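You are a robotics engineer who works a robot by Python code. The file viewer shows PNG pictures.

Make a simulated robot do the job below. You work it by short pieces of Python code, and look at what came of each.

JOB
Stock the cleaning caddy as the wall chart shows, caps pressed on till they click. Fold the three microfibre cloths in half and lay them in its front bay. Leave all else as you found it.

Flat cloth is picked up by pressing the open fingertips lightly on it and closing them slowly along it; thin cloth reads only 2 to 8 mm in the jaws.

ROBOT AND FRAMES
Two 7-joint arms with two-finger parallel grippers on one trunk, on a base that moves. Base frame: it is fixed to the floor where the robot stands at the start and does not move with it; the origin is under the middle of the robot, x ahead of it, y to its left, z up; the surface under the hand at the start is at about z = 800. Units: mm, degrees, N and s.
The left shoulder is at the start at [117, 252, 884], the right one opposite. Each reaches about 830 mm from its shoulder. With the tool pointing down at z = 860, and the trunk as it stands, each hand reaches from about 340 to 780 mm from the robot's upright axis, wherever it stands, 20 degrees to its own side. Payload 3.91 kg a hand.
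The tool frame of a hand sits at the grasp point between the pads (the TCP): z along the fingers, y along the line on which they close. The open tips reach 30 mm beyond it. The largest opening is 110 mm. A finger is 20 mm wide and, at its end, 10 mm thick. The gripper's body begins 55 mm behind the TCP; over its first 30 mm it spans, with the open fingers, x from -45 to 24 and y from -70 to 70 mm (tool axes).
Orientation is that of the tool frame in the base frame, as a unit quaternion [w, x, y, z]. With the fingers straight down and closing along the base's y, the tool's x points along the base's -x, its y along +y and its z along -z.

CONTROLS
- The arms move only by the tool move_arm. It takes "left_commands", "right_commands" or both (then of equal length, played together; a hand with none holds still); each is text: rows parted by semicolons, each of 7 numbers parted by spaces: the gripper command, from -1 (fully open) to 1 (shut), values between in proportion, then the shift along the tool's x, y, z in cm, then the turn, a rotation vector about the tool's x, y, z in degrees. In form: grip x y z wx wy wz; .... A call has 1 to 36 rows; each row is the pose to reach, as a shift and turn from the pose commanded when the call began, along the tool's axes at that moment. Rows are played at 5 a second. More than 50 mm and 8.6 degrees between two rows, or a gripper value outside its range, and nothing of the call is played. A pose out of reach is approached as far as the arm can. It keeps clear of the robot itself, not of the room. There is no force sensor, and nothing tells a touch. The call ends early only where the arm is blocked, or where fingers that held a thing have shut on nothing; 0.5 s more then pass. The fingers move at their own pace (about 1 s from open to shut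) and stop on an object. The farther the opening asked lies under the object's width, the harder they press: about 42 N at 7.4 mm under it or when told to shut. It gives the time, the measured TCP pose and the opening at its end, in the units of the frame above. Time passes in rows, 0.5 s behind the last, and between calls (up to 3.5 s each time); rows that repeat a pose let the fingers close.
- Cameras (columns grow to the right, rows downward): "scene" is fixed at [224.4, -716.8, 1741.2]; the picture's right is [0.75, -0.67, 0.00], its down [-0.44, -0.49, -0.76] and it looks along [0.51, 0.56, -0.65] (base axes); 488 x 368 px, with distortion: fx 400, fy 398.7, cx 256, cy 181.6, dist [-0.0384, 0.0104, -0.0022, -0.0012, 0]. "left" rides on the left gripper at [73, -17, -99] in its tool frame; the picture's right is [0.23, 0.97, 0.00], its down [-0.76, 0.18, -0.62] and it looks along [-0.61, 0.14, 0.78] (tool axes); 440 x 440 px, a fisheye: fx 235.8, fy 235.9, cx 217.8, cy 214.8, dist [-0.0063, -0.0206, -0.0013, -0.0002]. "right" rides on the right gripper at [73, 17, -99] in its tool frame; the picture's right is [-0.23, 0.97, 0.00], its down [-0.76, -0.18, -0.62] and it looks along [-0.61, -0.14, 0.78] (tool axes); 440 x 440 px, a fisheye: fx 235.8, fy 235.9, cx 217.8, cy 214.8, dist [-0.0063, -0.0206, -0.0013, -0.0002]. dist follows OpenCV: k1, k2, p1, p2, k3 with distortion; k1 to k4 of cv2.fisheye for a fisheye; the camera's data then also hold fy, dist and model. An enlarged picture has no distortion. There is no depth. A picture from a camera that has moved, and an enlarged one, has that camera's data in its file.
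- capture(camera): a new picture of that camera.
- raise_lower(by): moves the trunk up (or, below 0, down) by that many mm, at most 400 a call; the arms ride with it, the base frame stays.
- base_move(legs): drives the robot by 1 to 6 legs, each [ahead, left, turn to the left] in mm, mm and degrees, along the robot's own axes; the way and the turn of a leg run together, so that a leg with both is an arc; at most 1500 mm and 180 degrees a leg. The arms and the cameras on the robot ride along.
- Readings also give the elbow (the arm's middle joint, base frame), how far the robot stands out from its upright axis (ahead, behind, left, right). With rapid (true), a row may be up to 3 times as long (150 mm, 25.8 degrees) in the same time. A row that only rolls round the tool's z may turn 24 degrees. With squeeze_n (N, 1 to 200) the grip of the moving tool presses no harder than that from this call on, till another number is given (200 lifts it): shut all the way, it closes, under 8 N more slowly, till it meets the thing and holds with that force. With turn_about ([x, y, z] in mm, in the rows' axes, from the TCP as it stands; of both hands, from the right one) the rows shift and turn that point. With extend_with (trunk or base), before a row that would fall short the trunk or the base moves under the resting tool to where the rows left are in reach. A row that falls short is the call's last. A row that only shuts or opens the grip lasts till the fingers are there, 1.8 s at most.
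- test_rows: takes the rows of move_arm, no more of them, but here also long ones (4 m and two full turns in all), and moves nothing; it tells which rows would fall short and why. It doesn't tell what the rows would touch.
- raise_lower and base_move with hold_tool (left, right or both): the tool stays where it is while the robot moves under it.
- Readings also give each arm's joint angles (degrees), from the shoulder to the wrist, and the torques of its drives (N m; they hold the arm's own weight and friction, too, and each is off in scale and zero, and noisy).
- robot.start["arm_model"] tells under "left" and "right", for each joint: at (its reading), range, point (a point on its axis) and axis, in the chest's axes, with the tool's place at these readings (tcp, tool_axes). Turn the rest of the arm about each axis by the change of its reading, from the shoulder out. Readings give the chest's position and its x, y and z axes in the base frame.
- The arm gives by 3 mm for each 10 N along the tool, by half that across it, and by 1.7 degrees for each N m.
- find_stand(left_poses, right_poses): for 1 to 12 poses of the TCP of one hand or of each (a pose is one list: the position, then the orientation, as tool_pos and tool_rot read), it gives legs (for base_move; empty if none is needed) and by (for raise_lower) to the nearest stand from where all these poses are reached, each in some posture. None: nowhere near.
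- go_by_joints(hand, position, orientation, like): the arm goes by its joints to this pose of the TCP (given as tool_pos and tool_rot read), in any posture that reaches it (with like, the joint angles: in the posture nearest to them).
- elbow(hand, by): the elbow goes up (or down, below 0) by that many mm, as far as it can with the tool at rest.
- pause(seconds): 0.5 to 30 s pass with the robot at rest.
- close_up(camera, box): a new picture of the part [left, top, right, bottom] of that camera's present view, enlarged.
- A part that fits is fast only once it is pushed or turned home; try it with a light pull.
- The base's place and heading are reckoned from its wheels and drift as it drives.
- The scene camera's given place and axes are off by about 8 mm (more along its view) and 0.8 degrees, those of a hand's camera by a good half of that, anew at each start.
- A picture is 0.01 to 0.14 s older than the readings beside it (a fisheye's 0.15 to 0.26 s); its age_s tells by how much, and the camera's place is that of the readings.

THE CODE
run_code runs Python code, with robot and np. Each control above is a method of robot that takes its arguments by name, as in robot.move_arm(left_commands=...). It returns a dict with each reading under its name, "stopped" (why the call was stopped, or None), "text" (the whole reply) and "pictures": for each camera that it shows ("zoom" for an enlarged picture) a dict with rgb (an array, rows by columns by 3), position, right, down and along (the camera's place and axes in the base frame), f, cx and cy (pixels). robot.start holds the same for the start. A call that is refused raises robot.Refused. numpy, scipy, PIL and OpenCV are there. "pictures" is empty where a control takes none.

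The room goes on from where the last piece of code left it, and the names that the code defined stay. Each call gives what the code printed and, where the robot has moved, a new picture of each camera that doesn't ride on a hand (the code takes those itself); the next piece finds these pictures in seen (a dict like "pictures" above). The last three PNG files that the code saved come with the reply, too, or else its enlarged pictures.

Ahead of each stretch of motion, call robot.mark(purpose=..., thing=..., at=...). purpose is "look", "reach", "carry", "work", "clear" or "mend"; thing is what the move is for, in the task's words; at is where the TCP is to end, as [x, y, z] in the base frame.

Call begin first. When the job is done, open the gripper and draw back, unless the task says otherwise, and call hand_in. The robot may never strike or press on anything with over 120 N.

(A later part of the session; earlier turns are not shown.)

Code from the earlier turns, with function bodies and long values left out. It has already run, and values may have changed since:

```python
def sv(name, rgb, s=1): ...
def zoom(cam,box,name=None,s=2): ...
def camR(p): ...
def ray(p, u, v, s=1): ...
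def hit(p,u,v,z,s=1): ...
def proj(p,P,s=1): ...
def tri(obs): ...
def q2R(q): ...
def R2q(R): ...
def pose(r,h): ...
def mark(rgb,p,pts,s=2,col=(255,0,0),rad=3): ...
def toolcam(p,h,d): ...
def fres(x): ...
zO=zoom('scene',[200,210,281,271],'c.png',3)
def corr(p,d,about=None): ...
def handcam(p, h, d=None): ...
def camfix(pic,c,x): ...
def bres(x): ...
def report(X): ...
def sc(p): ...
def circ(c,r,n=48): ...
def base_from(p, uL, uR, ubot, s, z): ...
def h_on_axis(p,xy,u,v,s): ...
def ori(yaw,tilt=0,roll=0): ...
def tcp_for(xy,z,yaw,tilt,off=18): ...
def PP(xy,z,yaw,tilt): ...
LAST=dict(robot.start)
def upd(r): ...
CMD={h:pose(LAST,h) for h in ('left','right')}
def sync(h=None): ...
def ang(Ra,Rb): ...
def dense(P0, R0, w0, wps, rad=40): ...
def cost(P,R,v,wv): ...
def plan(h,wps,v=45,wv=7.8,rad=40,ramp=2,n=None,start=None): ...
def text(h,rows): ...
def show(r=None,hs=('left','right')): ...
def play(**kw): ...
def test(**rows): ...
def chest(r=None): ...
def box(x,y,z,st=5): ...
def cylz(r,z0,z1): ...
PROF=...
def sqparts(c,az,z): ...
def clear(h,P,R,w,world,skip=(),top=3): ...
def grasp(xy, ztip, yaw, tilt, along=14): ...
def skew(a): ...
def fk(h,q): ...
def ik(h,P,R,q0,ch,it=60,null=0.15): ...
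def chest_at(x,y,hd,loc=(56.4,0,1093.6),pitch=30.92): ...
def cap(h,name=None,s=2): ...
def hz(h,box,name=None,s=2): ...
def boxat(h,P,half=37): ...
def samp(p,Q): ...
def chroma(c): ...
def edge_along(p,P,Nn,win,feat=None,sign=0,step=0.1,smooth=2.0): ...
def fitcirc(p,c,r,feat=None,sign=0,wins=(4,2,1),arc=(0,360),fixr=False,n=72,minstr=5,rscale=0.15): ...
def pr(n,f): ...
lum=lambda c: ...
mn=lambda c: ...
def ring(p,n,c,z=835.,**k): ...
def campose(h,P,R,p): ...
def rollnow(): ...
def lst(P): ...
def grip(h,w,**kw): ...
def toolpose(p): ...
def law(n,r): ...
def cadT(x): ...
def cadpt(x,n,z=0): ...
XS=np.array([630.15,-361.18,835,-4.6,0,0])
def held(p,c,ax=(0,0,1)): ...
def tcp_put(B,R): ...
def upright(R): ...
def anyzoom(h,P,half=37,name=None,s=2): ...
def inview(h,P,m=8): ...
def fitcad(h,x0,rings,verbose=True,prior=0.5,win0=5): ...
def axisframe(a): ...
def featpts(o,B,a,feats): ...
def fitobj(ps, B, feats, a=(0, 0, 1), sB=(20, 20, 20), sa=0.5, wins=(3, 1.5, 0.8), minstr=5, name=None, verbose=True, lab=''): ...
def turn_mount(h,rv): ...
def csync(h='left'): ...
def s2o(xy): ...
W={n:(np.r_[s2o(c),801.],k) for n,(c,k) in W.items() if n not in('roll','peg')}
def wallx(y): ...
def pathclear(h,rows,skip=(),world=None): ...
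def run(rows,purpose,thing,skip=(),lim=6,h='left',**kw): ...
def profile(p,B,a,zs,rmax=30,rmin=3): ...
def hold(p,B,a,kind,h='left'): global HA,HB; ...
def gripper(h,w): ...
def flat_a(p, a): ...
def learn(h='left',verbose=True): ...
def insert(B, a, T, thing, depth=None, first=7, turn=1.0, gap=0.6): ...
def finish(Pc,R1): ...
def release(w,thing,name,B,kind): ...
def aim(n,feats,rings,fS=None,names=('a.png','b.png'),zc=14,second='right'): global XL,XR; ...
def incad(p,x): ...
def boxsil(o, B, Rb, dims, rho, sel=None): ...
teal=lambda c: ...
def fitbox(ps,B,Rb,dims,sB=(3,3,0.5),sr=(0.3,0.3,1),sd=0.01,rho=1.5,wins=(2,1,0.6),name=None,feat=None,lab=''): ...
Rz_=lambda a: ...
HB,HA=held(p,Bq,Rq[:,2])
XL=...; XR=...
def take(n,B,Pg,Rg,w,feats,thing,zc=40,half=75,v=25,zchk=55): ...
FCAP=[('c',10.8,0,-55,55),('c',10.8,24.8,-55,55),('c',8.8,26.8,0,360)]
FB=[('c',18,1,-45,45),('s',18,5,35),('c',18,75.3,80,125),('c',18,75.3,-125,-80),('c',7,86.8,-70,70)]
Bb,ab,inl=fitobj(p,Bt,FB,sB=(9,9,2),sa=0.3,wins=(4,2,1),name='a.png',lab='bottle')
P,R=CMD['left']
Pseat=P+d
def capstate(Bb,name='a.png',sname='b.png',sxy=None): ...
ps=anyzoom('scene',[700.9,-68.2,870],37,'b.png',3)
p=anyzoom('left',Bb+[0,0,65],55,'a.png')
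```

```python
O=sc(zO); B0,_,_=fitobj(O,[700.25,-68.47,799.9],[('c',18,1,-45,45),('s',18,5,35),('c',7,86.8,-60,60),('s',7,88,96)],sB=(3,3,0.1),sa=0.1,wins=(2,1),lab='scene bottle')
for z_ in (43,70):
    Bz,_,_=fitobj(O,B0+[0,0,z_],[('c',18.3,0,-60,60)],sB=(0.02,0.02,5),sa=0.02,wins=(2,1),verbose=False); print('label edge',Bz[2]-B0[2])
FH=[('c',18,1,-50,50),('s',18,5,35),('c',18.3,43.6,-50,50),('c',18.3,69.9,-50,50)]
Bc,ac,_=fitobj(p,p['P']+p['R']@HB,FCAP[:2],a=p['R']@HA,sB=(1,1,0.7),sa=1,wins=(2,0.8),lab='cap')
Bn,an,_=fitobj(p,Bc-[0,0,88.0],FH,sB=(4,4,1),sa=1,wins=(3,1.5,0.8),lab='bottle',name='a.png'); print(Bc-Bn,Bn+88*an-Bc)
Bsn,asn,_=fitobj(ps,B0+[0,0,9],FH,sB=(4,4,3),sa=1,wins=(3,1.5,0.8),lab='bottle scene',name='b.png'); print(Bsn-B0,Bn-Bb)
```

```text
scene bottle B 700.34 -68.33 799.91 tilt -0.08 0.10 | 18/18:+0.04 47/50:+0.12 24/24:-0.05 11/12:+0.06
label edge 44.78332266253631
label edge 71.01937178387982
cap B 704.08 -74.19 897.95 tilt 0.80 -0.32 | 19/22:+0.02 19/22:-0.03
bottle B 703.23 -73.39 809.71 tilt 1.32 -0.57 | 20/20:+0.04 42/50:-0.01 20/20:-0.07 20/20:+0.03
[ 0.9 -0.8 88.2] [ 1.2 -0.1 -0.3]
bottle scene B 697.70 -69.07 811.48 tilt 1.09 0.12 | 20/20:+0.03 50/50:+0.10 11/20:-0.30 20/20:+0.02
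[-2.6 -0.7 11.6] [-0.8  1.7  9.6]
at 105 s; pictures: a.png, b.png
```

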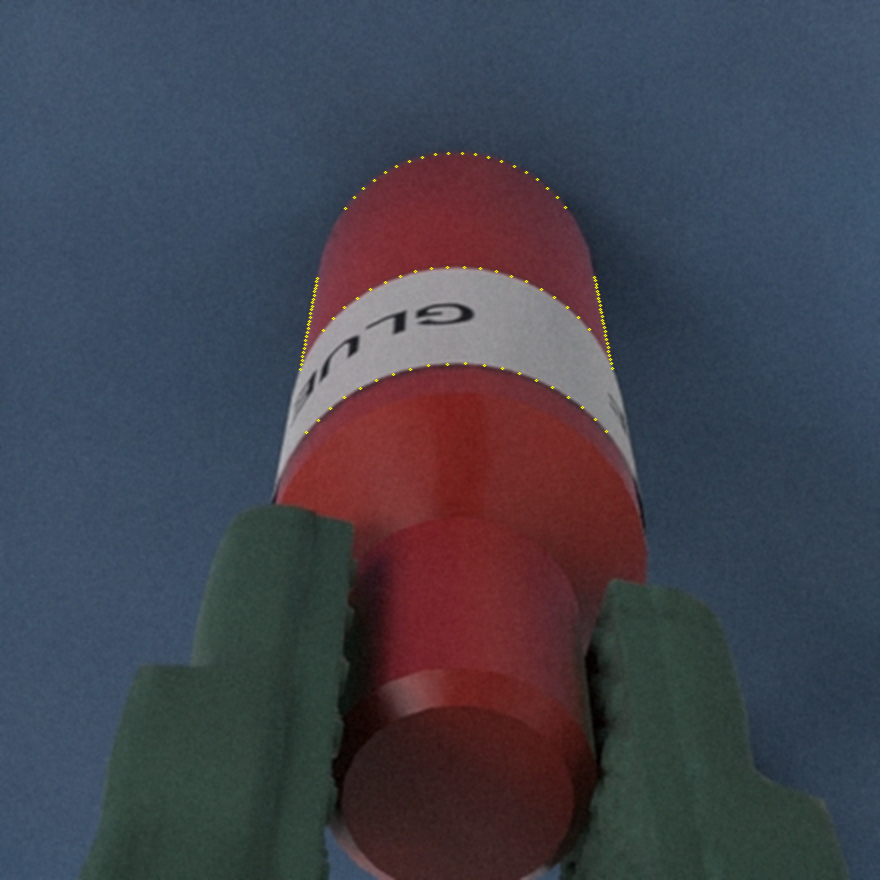

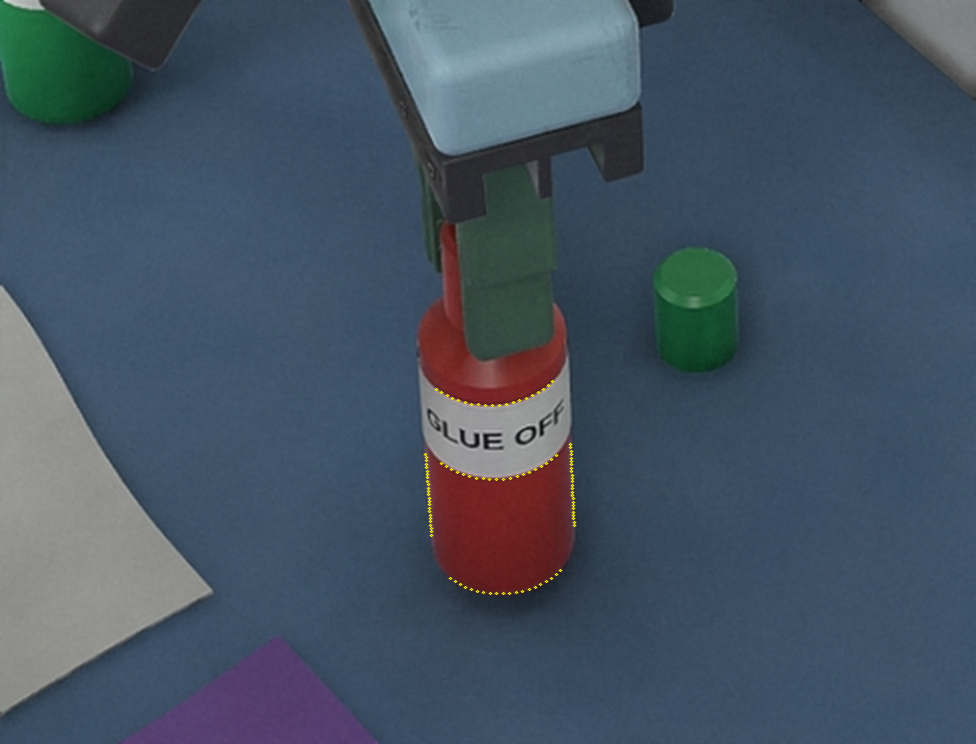

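```python
FH=[('c',18,1,-50,50),('s',18,5,35),('c',18.3,44.8,-50,50),('c',18.3,71.0,-50,50)]
HC=HB.copy()
def hang(p,name=None,Bc0=None,feats=None):
    Bc,ac,_=fitobj(p,p['P']+p['R']@HC,FCAP[:2],a=p['R']@HA,sB=(1,1,0.5),sa=1,wins=(2,0.8),lab='cap')
    Bn,an,_=fitobj(p,Bc-88*(p['R']@HA),feats or FH,a=p['R']@HA,sB=(4,4,0.5),sa=1,wins=(3,1.5,0.8),lab='bottle',name=name)
    a=(Bc-Bn)/np.linalg.norm(Bc-Bn); print('   axis by cap and foot',np.round(np.degrees(a[:2]),2).tolist(),'length %.1f'%np.linalg.norm(Bc-Bn))
    return Bn,a
Bn,a=hang(p)
PROF['capped']=[(18.3,0,76),(14,76,82),(10.8,82,115)]
hold(p,Bn,a,'capped'); W.pop('redB')
P,R=CMD['left']
Rh=upright(ori(-58,0)); Ph=tcp_put(cadpt(XL,'red',7),Rh)
rows=plan('left',[(P+[0,-5,60],R,0),(Ph+[35,130,60],upright(ori(-50,0)),0),(Ph+[0,0,35],Rh,0),(Ph,Rh,0)],rad=200,v=40)
r=run(rows,'carry','red bottle')
def aimB(n,rings,second='scene',fS=None):
    global XL,XR
    learn(); XL=fitcad('left',XL,rings).copy()
    p=anyzoom('left',cadpt(XL,n,55),58); Bs,as_=hang(p,'a.png'); T=cadpt(XL,n); print('left says',Bs-T)
    xs=XS if second=='scene' else fitcad('right',XR,['yellow','red','green','purple','orange','blue'],verbose=False)
    pz=anyzoom(second,cadpt(xs,n,30),37)
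    Br,ar,_=fitobj(pz,cadpt(xs,n)+(Bs-T),fS or [('c',18,1,-60,60),('s',18,4,38)],a=as_,sB=(2,2,0.4),sa=0.7,wins=(2,1),name='b.png',lab='second')
    v=(Br-pz['position'])[:2]; u=np.array([-v[1],v[0]])/np.linalg.norm(v)
    print(second,'says',Br-cadpt(xs,n),'across',np.round(u,2).tolist(),'%.2f'%(u@(Br-cadpt(xs,n))[:2]),'left %.2f'%(u@(Bs-T)[:2]),'lean across %.2f left %.2f'%(np.degrees(u@ar[:2]),np.degrees(u@as_[:2])))
    return Bs,as_,T
if r:
    L15=cap('left','left.png'); Bs,as_,T=aimB('red',['red','green','blue','purple','orange','yellow'])
```

```text
cap B 704.12 -74.20 897.87 tilt 0.82 -0.32 | 19/22:+0.02 19/22:-0.03
bottle B 703.23 -73.39 809.71 tilt 0.99 -0.52 | 20/20:+0.02 42/50:-0.03 20/20:+0.01 20/20:-0.01
   axis by cap and foot [0.58, -0.53] length 88.2
16 rows; every row is in reach | clear [(28, 'swab', 'held', 13), (37, 'roller', 'held', 11), (37, 'sq0', 'held', 13), (39, 'sq1', 'held', 13), (43, 'sq2', 'held', 13)]
left P [ 620.4 -487.6  965.9] err [-0.3 -0.3 -0.6] angerr 0.33 w 20.8 elbow [601.0, -181.1, 1115.9] q [126.0, 2.0, -84.6, 51.4, 90.5, -97.0, 34.0]
learn [-0.1 -0.  -0.1] [0.01, 0.01, -0.01] left-over [-0.6 -0.1 -0.4] [-0.04, 0.23, -0.0]
  green 624.46 -426.39 837.74 r 23.83 n 96 rms 0.03
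  blue 629.97 -367.21 837.86 r 23.84 n 96 rms 0.03
  purple 564.09 -433.70 837.75 r 17.97 n 91 rms 0.07
  orange 570.25 -367.59 837.88 r 20.89 n 96 rms 0.03
  yellow 613.57 -544.92 837.52 r 18.98 n 55 rms 0.07
left caddy [630.55, -366.58, 835.82, -5.33, 0.05, 0.16] rms 0.08 ['green', 'blue', 'purple', 'orange', 'yellow']
cap B 619.86 -487.86 932.32 tilt 0.67 -0.07 | 15/22:+0.01 20/22:-0.02
bottle B 619.44 -487.99 844.19 tilt 0.61 -0.22 | 20/20:+0.01 46/50:-0.03 20/20:+0.00 20/20:+0.00
   axis by cap and foot [0.27, 0.09] length 88.1
left says [ 0.  -1.9  8.5]
second B 619.45 -483.43 843.48 tilt 0.22 0.19 | 21/24:+0.00 41/56:+0.04
scene says [-1.1 -2.6  8.5] across [-0.51, 0.86] -1.72 left -1.68 lean across 0.05 left -0.06
at 109 s; pictures: scene, left.png, a.png, b.png
```

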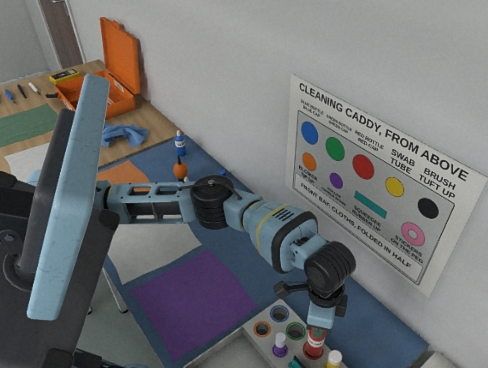

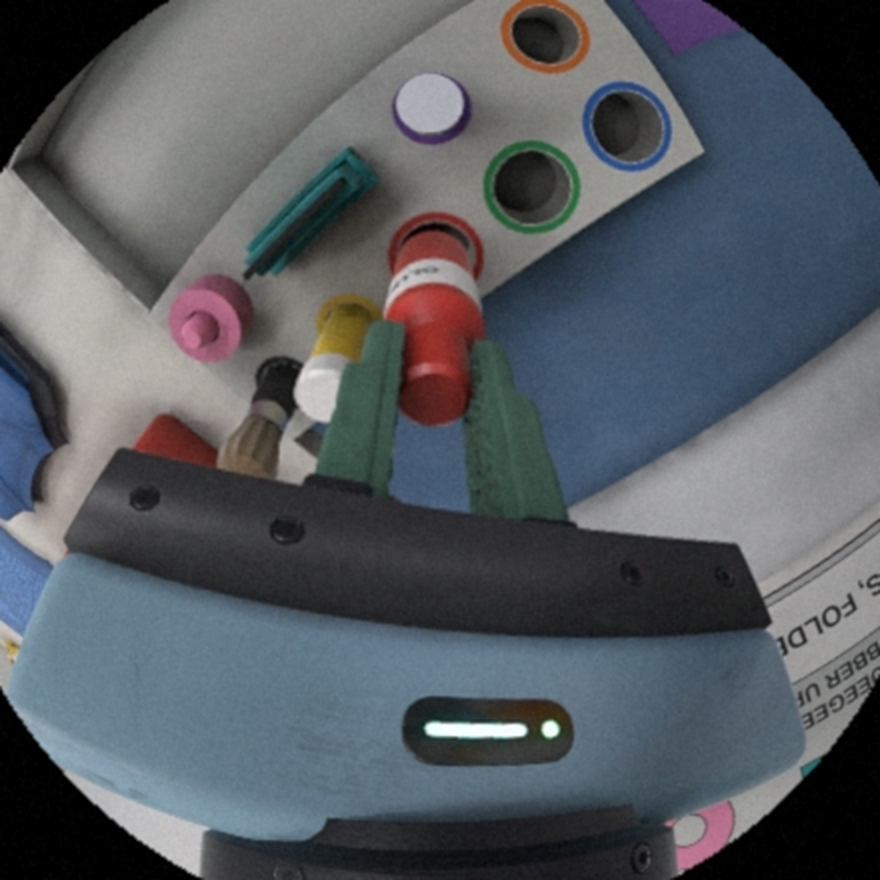

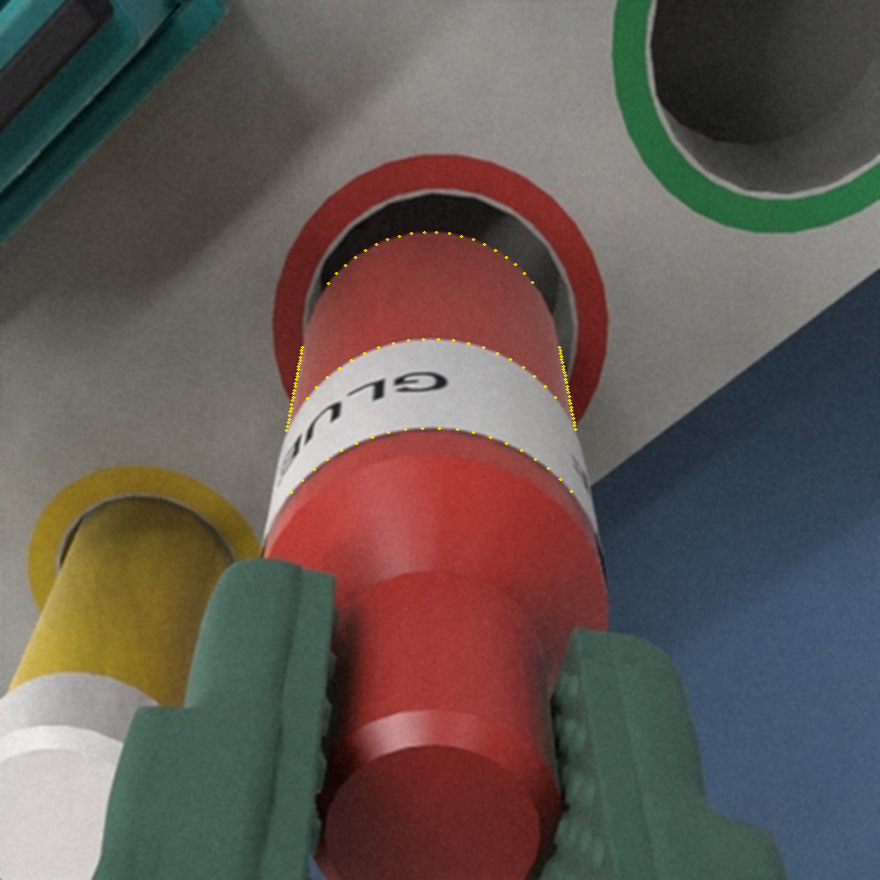

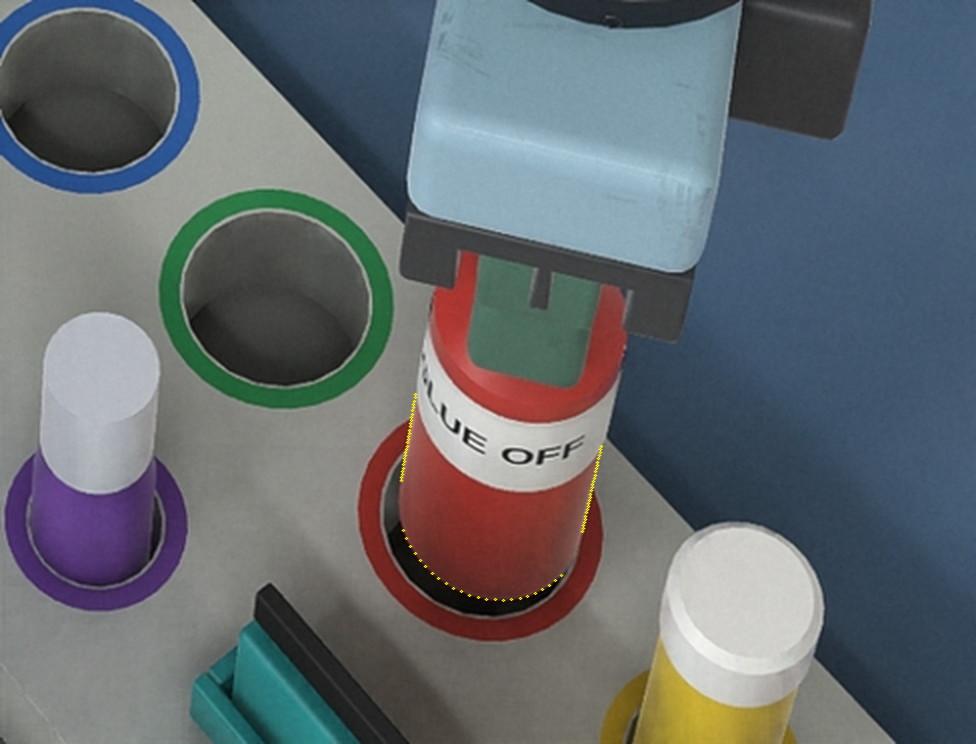

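```python
Pc,R1,e,t=insert(Bs-[0,0,1.8],as_,T,'red bottle',turn=0.6,gap=0.6)
p=anyzoom('left',cadpt(XL,'red',45),58,'a.png')
if e[2]<1.5 and t<1.2:
    finish(Pc,R1); anyzoom('scene',cadpt(XS,'red',30),37,'b.png')
```

```text
left P [ 620.4 -486.   952.4] err [ 0.2 -0.5 -0.4] angerr 0.09 w 20.8 elbow [605.2, -177.9, 1108.0] q [124.7, 2.7, -85.0, 53.2, 89.5, -96.0, 35.0]
entry err [-0.5 -0.2 -0.2] 0.12 [24.02, 1.31, 7.56, 0.27, -0.03, 0.14, 0.0]
left P [ 620.3 -486.   930. ] err [ 0.1 -0.5 -0.4] angerr 0.09 w 20.8 elbow [607.0, -177.0, 1095.1] q [122.6, 3.1, -85.4, 54.2, 88.2, -94.3, 35.4]
[24.3, 0.14, 7.54, 0.15, 0.04, 0.01, -0.02]
at 111 s; pictures: scene, a.png, b.png
```

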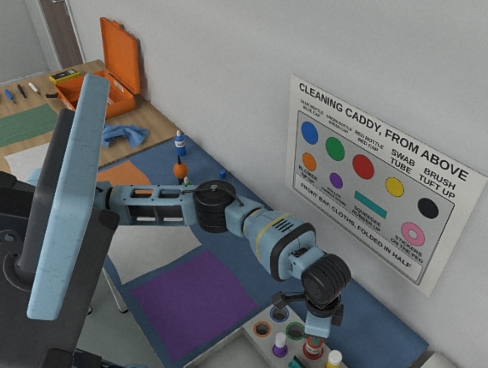

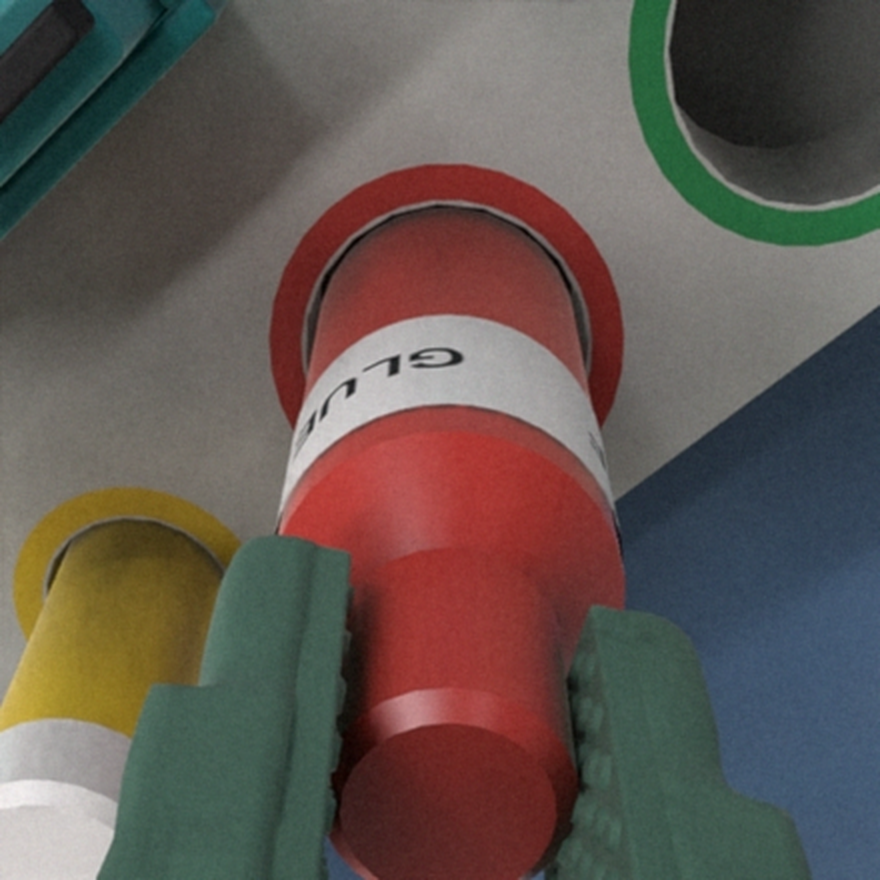

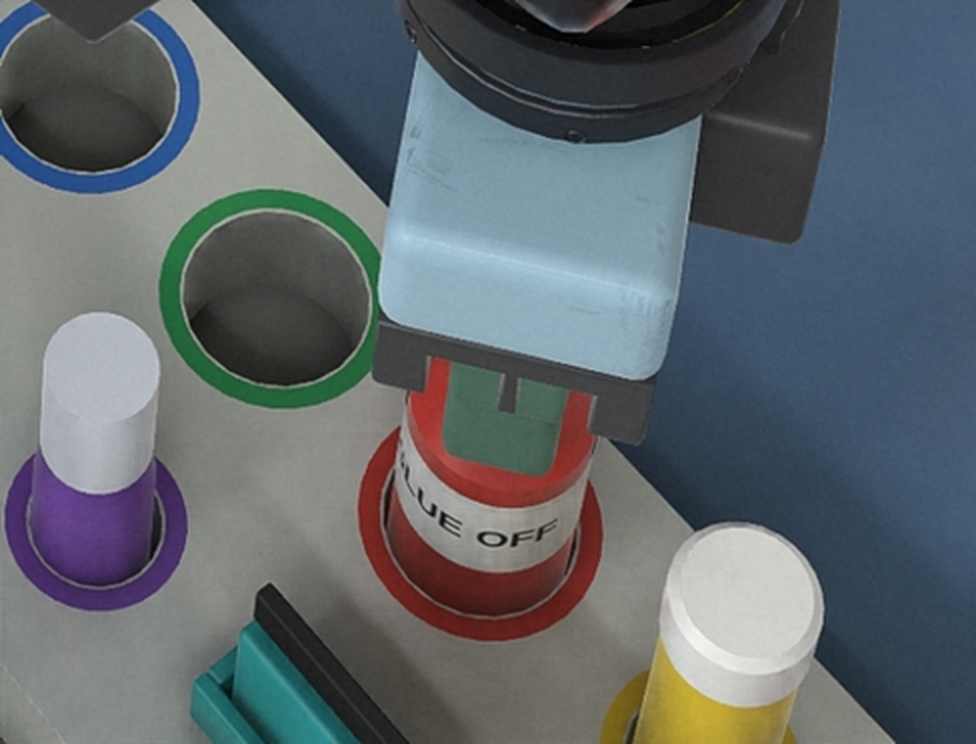

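```python
P,R=release(38,'red bottle','redB',cadpt(XL,'red',-30),'capped')
W['greencap']=(np.array([789.8,-50.3,800.2]),'cap')
Pg,Rg=grasp(W['greencap'][0],804.5,-12,0,along=12); Ppre=Pg+[0,0,42]
rows=plan('left',[(P+[0,0,55],R,38),(Ppre+[-25,-65,60],ori(-20,0),42),(Ppre,Rg,42)],rad=200)
r=run(rows,'reach','green cap',skip=['redB'])
if r:
    learn(); L16=cap('left','left.png')
    p=anyzoom('left',W['greencap'][0]+[0,0,12],37)
    B,a,inl=fitobj(p,W['greencap'][0],FCAP,sB=(9,9,1.),sa=0.3,wins=(5,2,1),name='a.png',lab='greencap'); print(W['greencap'][0],inl)
    ps=anyzoom('scene',cadpt(XS,'red',50),37)
    Bq_,aq_,_=fitobj(ps,cadpt(XS,'red',-30),FH[2:]+[('s',18.3,48,68)],sB=(1,1,3),sa=0.5,lab='red bottle in hole')
    Bcq,_,_=fitobj(ps,Bq_+88*aq_,FCAP,sB=(0.3,0.3,3),sa=0.5,lab='its cap',name='b.png'); print(Bcq-Bq_)
```

```text
left P [ 620.2 -486.1  930. ] err [-0.  -0.6 -0.4] angerr 0.07 w 37.8 elbow [607.0, -177.0, 1095.1] q [122.6, 3.1, -85.5, 54.2, 88.1, -94.3, 35.4]
15 rows; every row is in reach | clear [(22, 'greencap', 'fing', 13), (27, 'swab', 'fing', 0), (39, 'sq0', 'fing', 0), (40, 'sq1', 'fing', 0), (43, 'sq2', 'fing', 0)]
left P [789.5 -50.6 876.7] err [-0.3 -0.3  0.2] angerr 0.13 w 40.8 elbow [654.1, 227.0, 1076.0] q [111.3, 78.0, -82.9, 105.4, 87.5, -88.5, 57.8]
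learn [-0. -0.  0.] [-0.0, -0.01, 0.0] left-over [-0.4 -0.1  0. ] [-0.03, -0.13, 0.16]
greencap B 790.52 -48.96 801.17 tilt 0.08 0.05 | 22/22:+0.03 22/22:+0.00 48/72:+0.04
[789.8 -50.3 800.2] 0.7931034482758621
red bottle in hole B 620.72 -480.93 805.86 tilt -0.12 0.12 | 20/20:-0.01 20/20:+0.02 19/32:+0.01
its cap B 620.46 -480.71 892.65 tilt 0.13 0.22 | 19/22:+0.03 22/22:+0.01 37/72:+0.01
[-0.3  0.2 86.8]
at 115 s; pictures: scene, left.png, a.png, b.png
```

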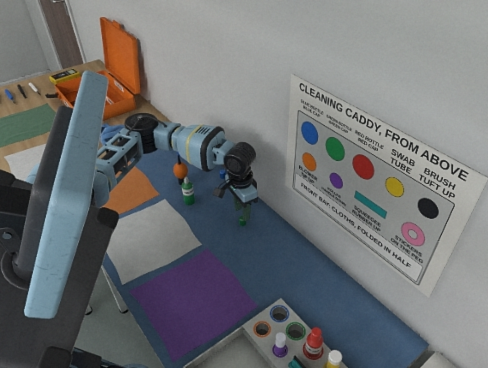

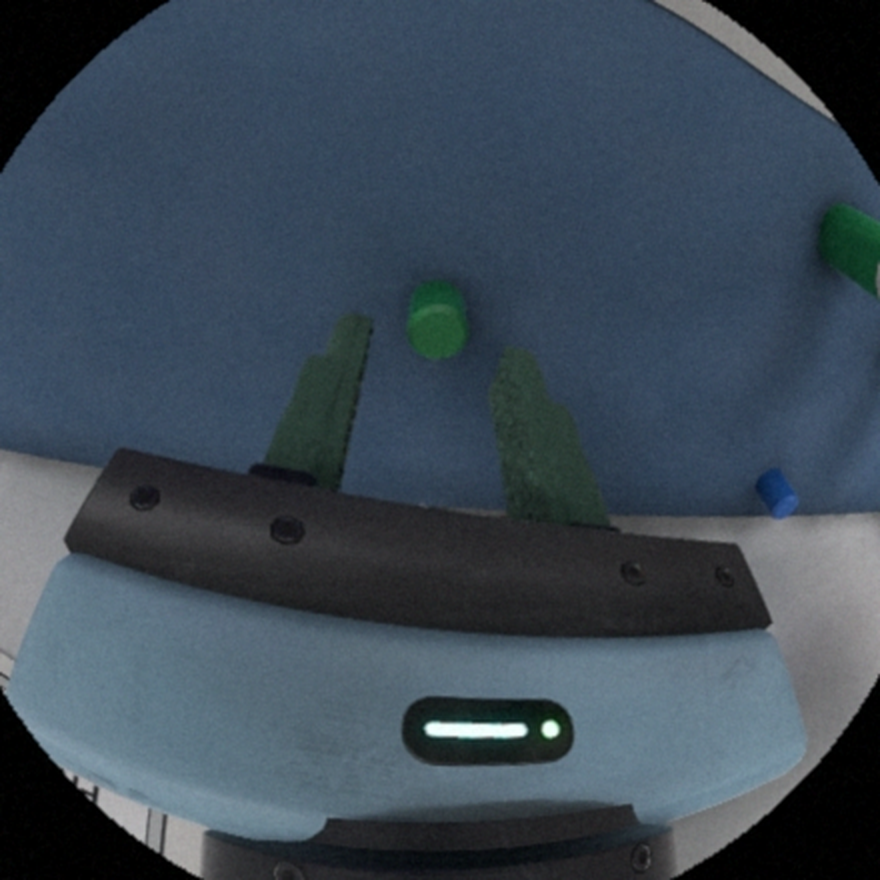

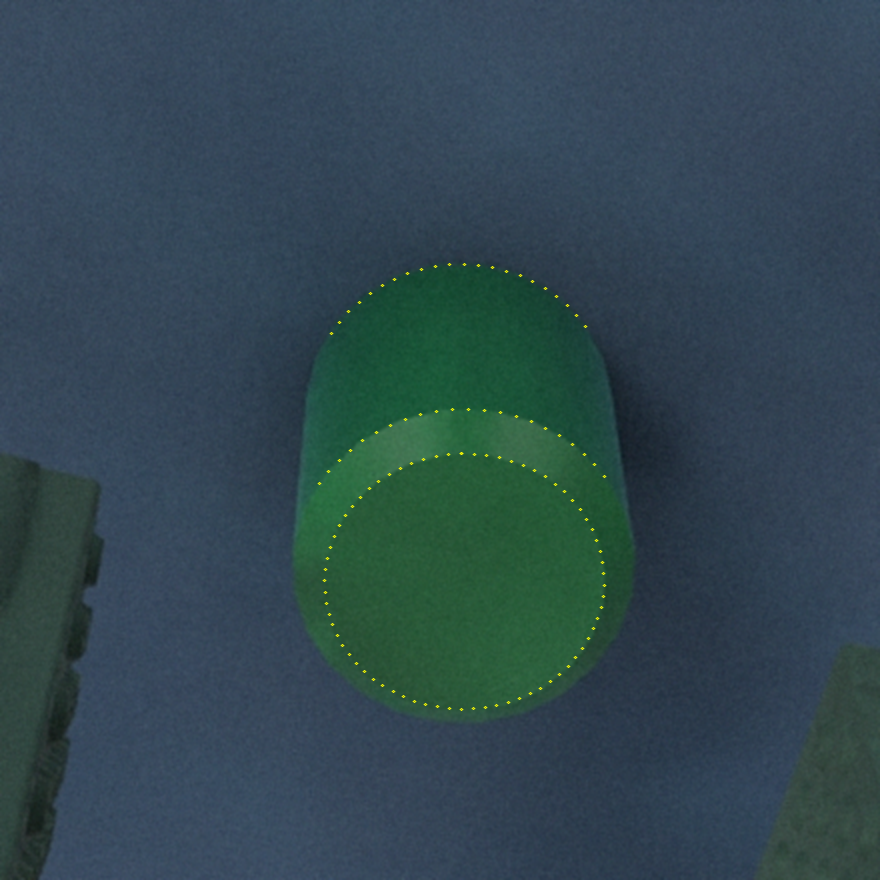

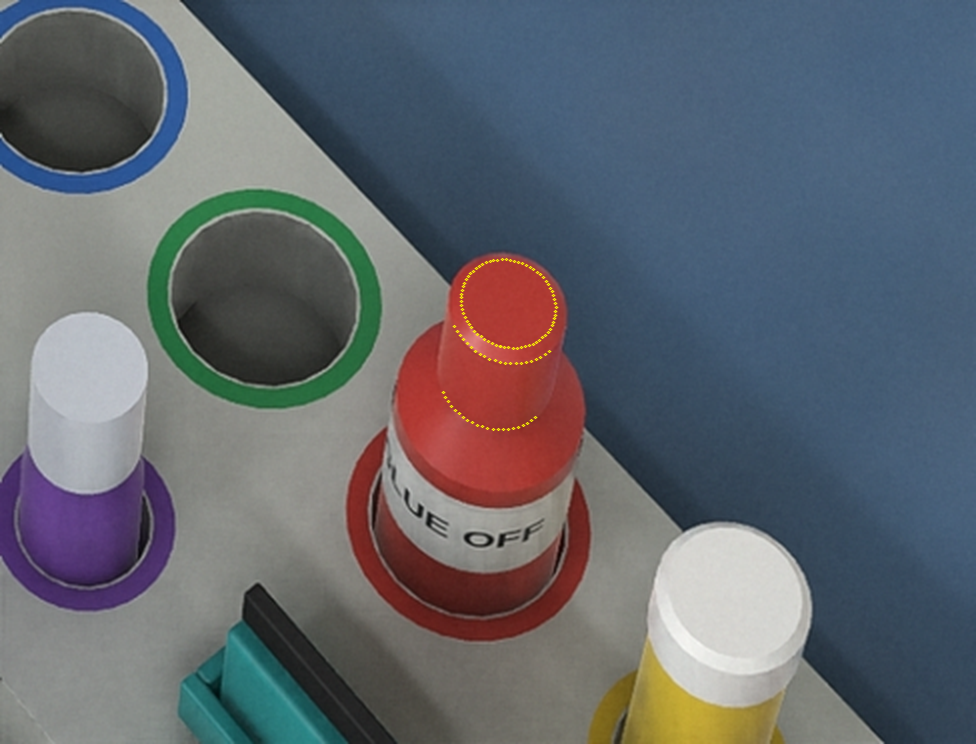

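```python
Pg,Rg=grasp(B,B[2]+4.2,-12,0,along=12)
B2=take('greencap',B,Pg,Rg,38,FCAP,'green cap',zc=13,half=42,v=20,zchk=15)
def capaim(Bt,sxy):
    learn(); p=anyzoom('left',Bt+[0,0,70],47)
    Bb,ab,inl=fitobj(p,Bt,FB+FH[2:],sB=(9,9,2),sa=0.3,wins=(4,2,1),name='a.png',lab='bottle')
    Bc,ac,_=fitobj(p,p['P']+p['R']@HB,FCAP[:2],a=p['R']@HA,sB=(0.5,0.5,0.3),sa=0.5,wins=(1.5,0.8),lab='cap')
    SEAT=Bb+86.8*ab; print('cap - seat',Bc-SEAT,'cap lean',np.round(np.degrees((p['R']@HA)[:2]),2).tolist(),inl)
    ps=anyzoom('scene',[*sxy,880],37,'b.png',2)
    return Bb,Bc,SEAT,ps
if B2 is not None:
    P,R=CMD['left']; Bt=W['greenB'][0]+[-2.5,0,0]; Bt[2]=800.2; print(Bt)
    Rh=upright(ori(5,0)); Ph=tcp_put(Bt+[0,0,107+8],Rh)
    rows=plan('left',[(P+[0,0,70],R,0),(Ph+[15,-50,28],Rh,0),(Ph+[0,0,14],Rh,0),(Ph,Rh,0)],rad=200)
    r=run(rows,'carry','green cap',lim=5)
    if r: Bb,Bc,SEAT,ps=capaim(Bt,(721.5,155.5))
```

```text
5 rows; every row is in reach | clear [(62, 'greencap', 'body', 4), (70, 'wall', 'body', 1), (130, 'greenB', 'body', 1)]
left P [790.3 -49.1 835.1] err [-0.2 -0.1 -0.3] angerr 0.13 w 37.8 elbow [655.1, 225.1, 1066.0] q [106.6, 77.4, -84.5, 104.4, 84.9, -82.8, 57.6]
greencap B 789.63 -48.99 801.59 tilt -0.30 0.11 | 22/22:-0.01 20/22:+0.00 62/72:+0.05
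in tool [ 0.6  0.1 18.4] 0.896551724137931
left P [790.3 -49.  835.2] err [-0.2 -0.  -0.2] angerr 0.13 w 20.4 elbow [655.1, 225.1, 1066.0] q [106.6, 77.5, -84.5, 104.4, 84.9, -82.8, 57.6]
learn [-0. -0. -0.] [-0.0, -0.0, 0.0] left-over [-0.5 -0.1 -0.3] [-0.05, -0.18, 0.17]
greencap B 790.58 -49.36 801.69 tilt 0.16 0.04 | 22/22:+0.01 19/22:-0.02 61/72:+0.01
[-0.5 -0.1 33.3] [-0.0034, 0.001, -1.0]
[728.8 149.1 800.2]
10 rows; every row is in reach | clear [(9, 'greenB', 'held', 9), (70, 'blower', 'fing', 9), (70, 'wall', 'body', 0)]
left P [727.4 149.5 948.6] err [-0.8  0.3  0.1] angerr 0.18 w 20.4 elbow [508.2, 360.1, 1084.0] q [123.5, 112.7, -81.9, 119.5, 94.1, -99.5, 54.4]
learn [-0.1  0.  -0. ] [-0.0, -0.01, 0.0] left-over [-0.6  0.2 -0. ] [-0.11, -0.13, -0.02]
bottle B 728.26 148.33 800.06 tilt 0.04 0.30 | 18/18:+0.01 36/50:-0.04 6/9:+0.02 9/9:+0.07 28/28:-0.02 20/20:+0.03 20/20:+0.00
cap B 728.16 149.20 915.16 tilt -0.07 0.16 | 21/22:-0.00 15/22:-0.00
cap - seat [-0.2  0.4 28.3] cap lean [-0.14, 0.12] 0.8896103896103896
at 120 s; pictures: scene, c.png, a.png, b.png
```

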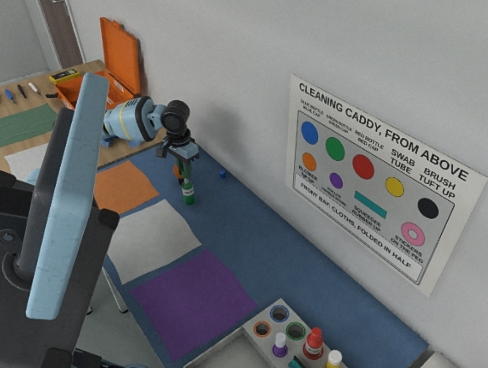

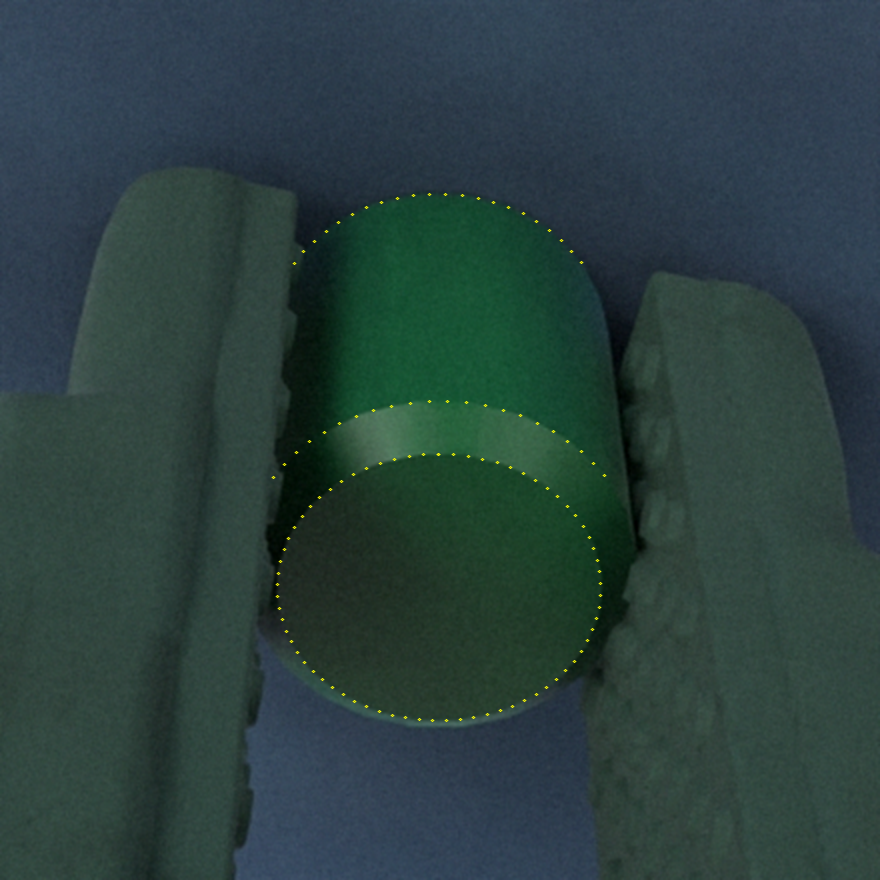

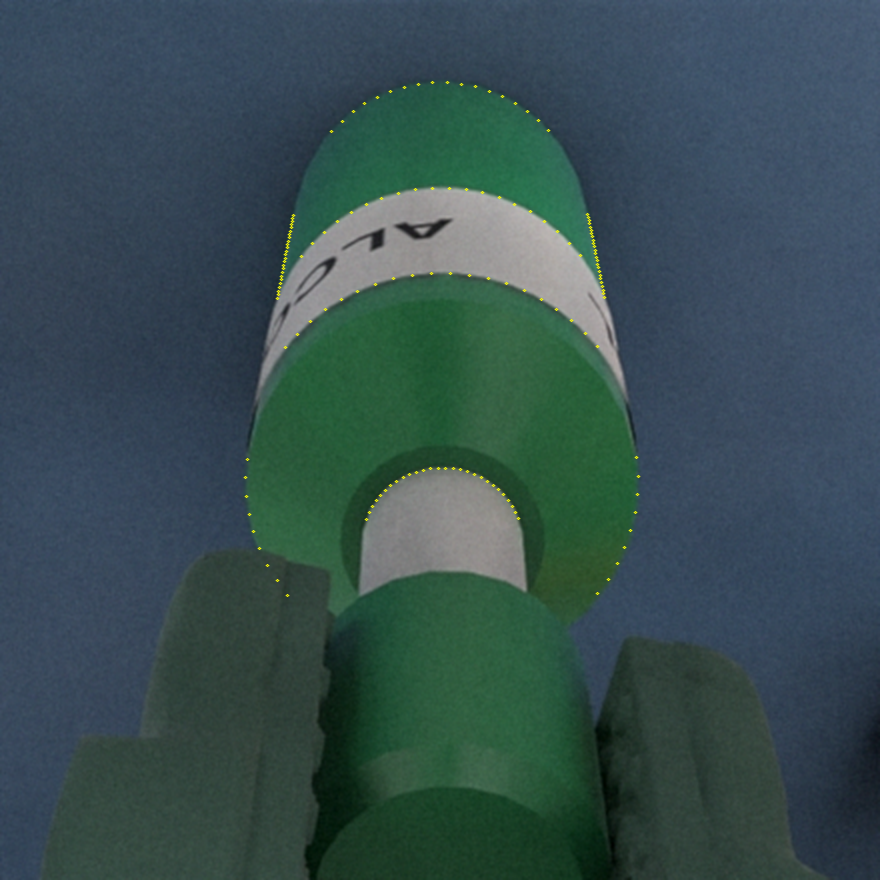

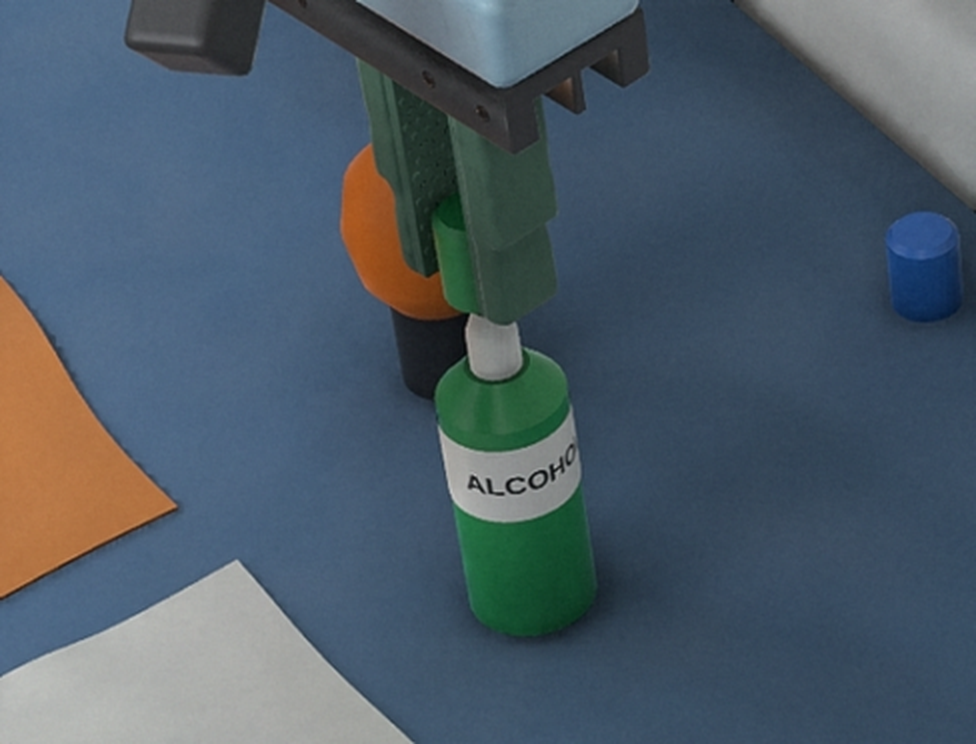

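```python
def presscap(Bb,Bc,SEAT,thing,sxy,over=12.0,comp=(0,0,0)):
    global HC
    P,R=CMD['left']; d=SEAT-Bc; Pseat=P+d; comp=np.array(comp,float); up=np.array([0,0,1.])
    robot.mark(purpose='work',thing=thing,at=lst(Pseat)); t0=np.array(LAST['left_joint torques'])
    zs=[d[2]*-1-3,d[2]*-1-9,13,7,2,-2.5,-6.5,-10,-over]
    rows=[(Pseat+up*z+comp*max(0,4-z)/(4+over),R,0) for z in zs]
    rows[0]=(rows[0][0]-np.r_[d[:2],0]*0.3,R,0)
    r=play(left=rows); print('torque change',np.array(LAST['left_joint torques'])-t0,'TCP above seat %.1f'%(LAST['left_tool_pos'][2]-Pseat[2]))
    anyzoom('left',Bb+[0,0,70],55,'c.png')
    r=play(left=[(Pseat+up*z+comp*max(0,4-z)/(4+over),R,0) for z in (-7,-1,4,8,10.5,11)]); print('TCP above seat %.1f'%(LAST['left_tool_pos'][2]-Pseat[2]))
    ps=anyzoom('scene',[*sxy,880],37,'b.png',2)
    p=anyzoom('left',Bb+[0,0,65],58); HC=HB.copy()
    Bn,a=hang(p,'a.png'); print('bottle moved',Bn-Bb)
    return p,Bn,a
p,Bn,a=presscap(Bb,Bc,SEAT,'green cap',(721.5,155.5))
```

```text
left P [727.  148.4 922.1] err [-1.3 -0.4 13.9] angerr 0.52 w 20.4 elbow [504.0, 361.0, 1082.1] q [122.9, 113.3, -86.5, 120.1, 91.6, -94.5, 54.1]
torque change [ -6.8  -0.3 -11.2   0.7  -0.2   0.8   0. ] TCP above seat 1.9
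left P [727.9 148.7 930.9] err [-0.4 -0.1 -0.3] angerr 0.23 w 20.4 elbow [505.0, 360.9, 1084.1] q [122.6, 113.1, -84.4, 120.0, 92.9, -96.4, 54.3]
TCP above seat 10.7
cap B 728.53 148.47 897.35 tilt 0.11 0.20 | 22/22:+0.01 14/22:-0.02
bottle B 729.18 148.30 809.21 tilt 0.04 0.27 | 20/20:+0.01 40/50:-0.02 20/20:+0.01 20/20:-0.00
   axis by cap and foot [-0.42, 0.11] length 88.1
bottle moved [ 0.9 -0.   9.2]
at 123 s; pictures: scene, c.png, b.png, a.png
```

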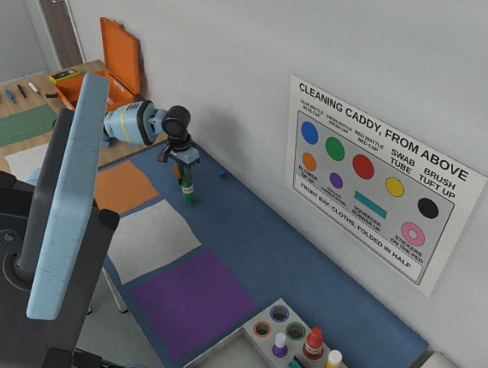

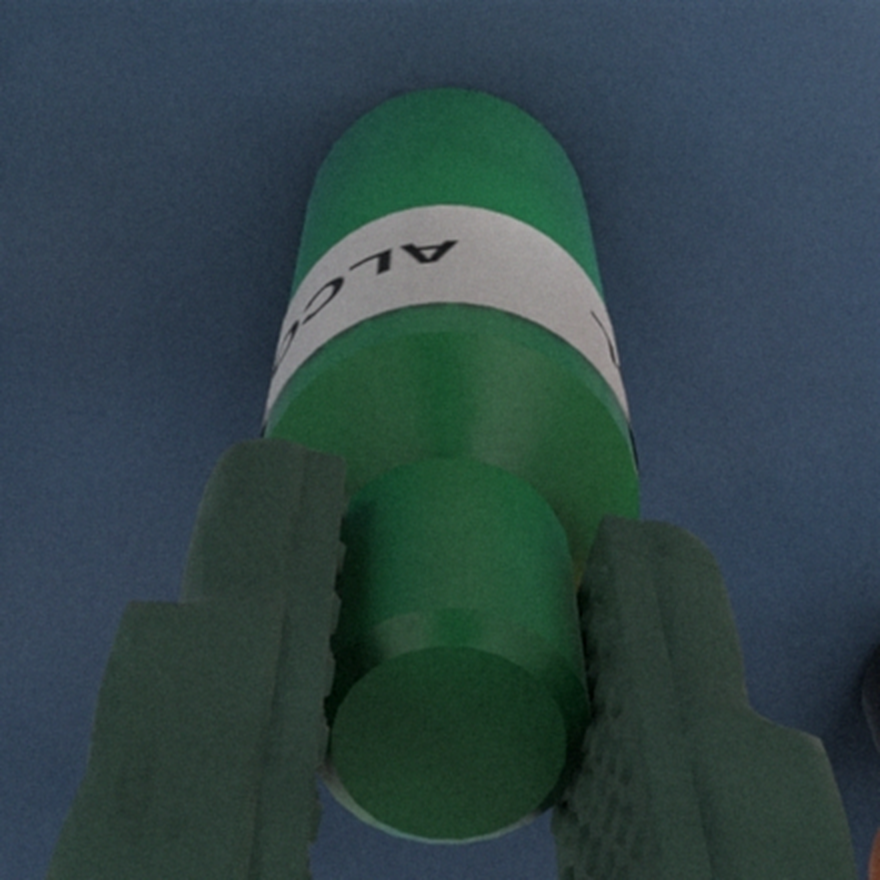

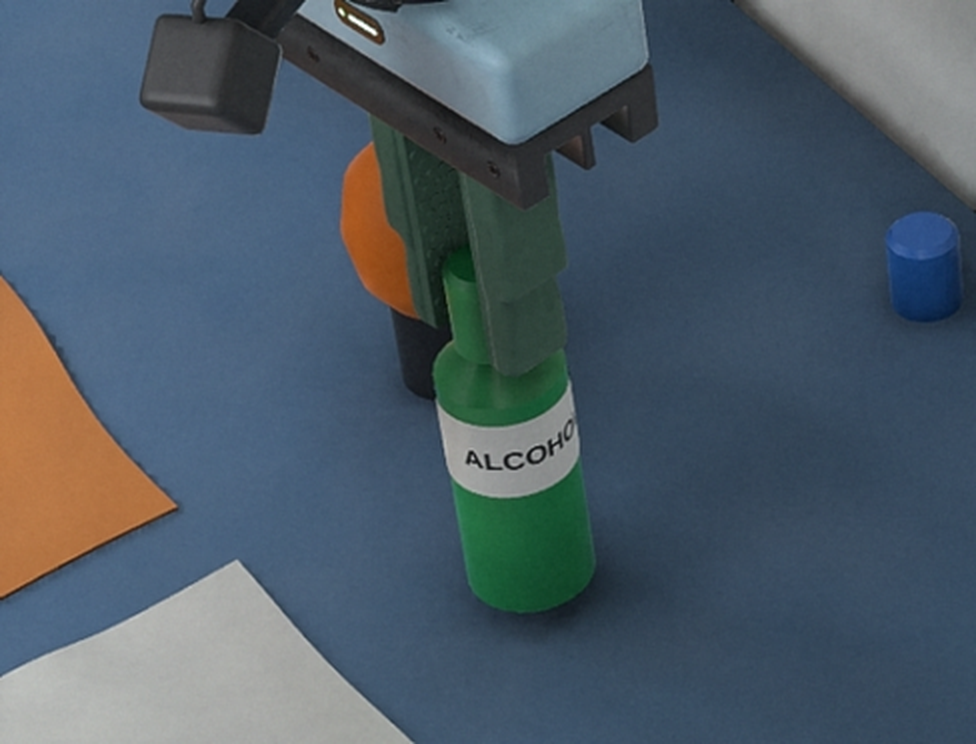

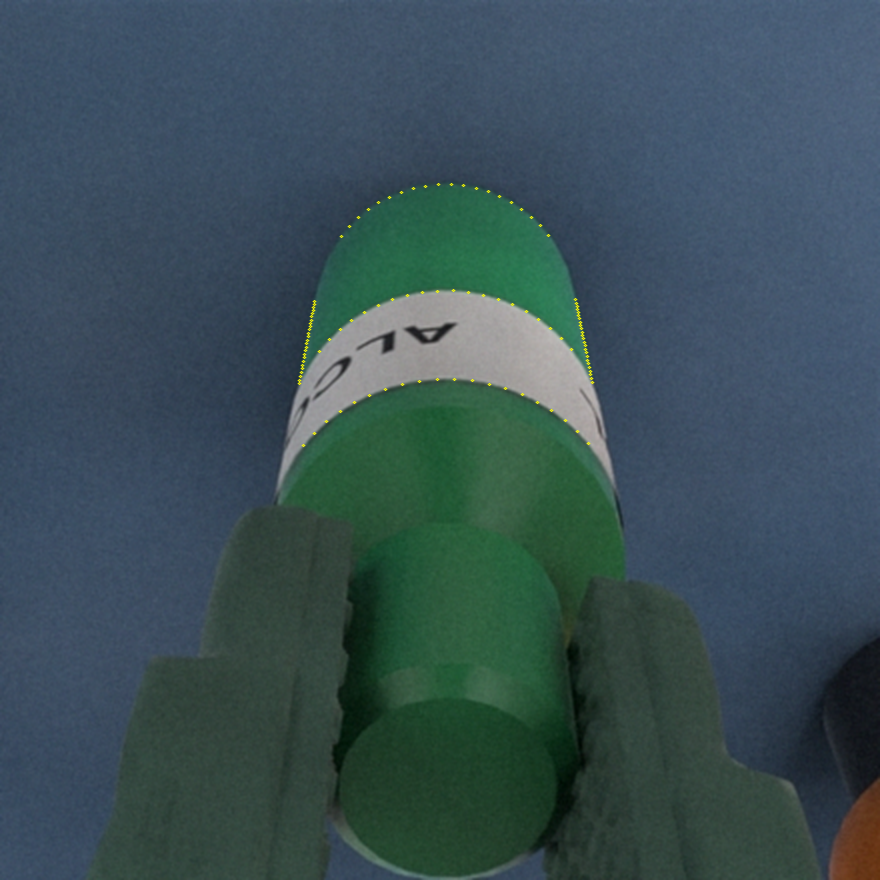

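```python
def law(n,r):
    k=np.arange(n)+0.5; v=np.minimum(1,k/max(r,1e-6))
    tail=[0.015,0.1,0.32,0.62,0.88] if n>=9 else ([0.03,0.2,0.55,0.85] if n>=6 else ([0.05,0.35,0.8] if n>=4 else [0.15,0.8][:max(n-1,0)]))
    for i,x in enumerate(tail): v[n-1-i]=min(v[n-1-i],x)
    return np.cumsum(v)/v.sum()
hold(p,Bn,a,'capped'); W.pop('greenB')
P,R=CMD['left']
Rh=upright(ori(-55,0)); Ph=tcp_put(cadpt(XL,'green',8),Rh)
rows=plan('left',[(P+[0,-12,50],R,0),((725,-120,1000),upright(ori(-25,0)),0),(Ph+[12,45,42],Rh,0),(Ph+[0,0,22],Rh,0),(Ph,Rh,0)],rad=200,v=42)
r=run(rows,'carry','green bottle')
if r: Bs,as_,T=aimB('green',['red','green','blue','purple','orange','yellow'])
```

```text
20 rows; every row is in reach | clear [(23, 'redB', 'held', 17), (30, 'roller', 'held', 17), (64, 'blower', 'held', 0), (132, 'wall', 'body', 7), (139, 'bluecap', 'held', 0)]
left P [ 625.5 -426.6  965.1] err [ 0.6 -0.7 -0.1] angerr 0.40 w 20.4 elbow [648.2, -123.9, 1106.0] q [123.8, 14.7, -82.1, 72.0, 90.3, -99.4, 45.0]
learn [ 0. -0. -0.] [0.0, 0.01, 0.0] left-over [ 0.2 -0.3 -0.1] [0.21, 0.04, 0.22]
  red 619.85 -486.05 835.70 r 24.04 n 43 rms 0.03
  green 625.39 -426.34 835.76 r 24.03 n 62 rms 0.03
  blue 630.99 -366.64 835.82 r 24.04 n 96 rms 0.03
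  purple 564.48 -433.67 835.92 r 18.07 n 69 rms 0.02
  orange 570.78 -367.02 835.98 r 21.06 n 96 rms 0.02
  yellow 614.23 -545.75 835.65 r 19.08 n 42 rms 0.06
left caddy [631.05, -366.63, 835.72, -5.37, 0.08, 0.13] rms 0.05 ['red', 'green', 'blue', 'purple', 'orange', 'yellow']
cap B 625.17 -426.57 931.84 tilt 0.49 -0.38 | 14/22:+0.04 18/22:-0.01
bottle B 625.10 -426.21 843.74 tilt 0.43 -0.54 | 20/20:+0.02 48/50:-0.01 20/20:-0.01 20/20:+0.01
   axis by cap and foot [0.04, -0.24] length 88.1
left says [-0.3  0.2  8.1]
second B 624.32 -421.72 843.10 tilt 0.08 -0.28 | 24/24:+0.01 27/56:+0.04
scene says [-1.  -0.7  8.1] across [-0.59, 0.8] 0.02 left 0.32 lean across -0.27 left -0.22
at 127 s; pictures: scene, a.png, b.png
```

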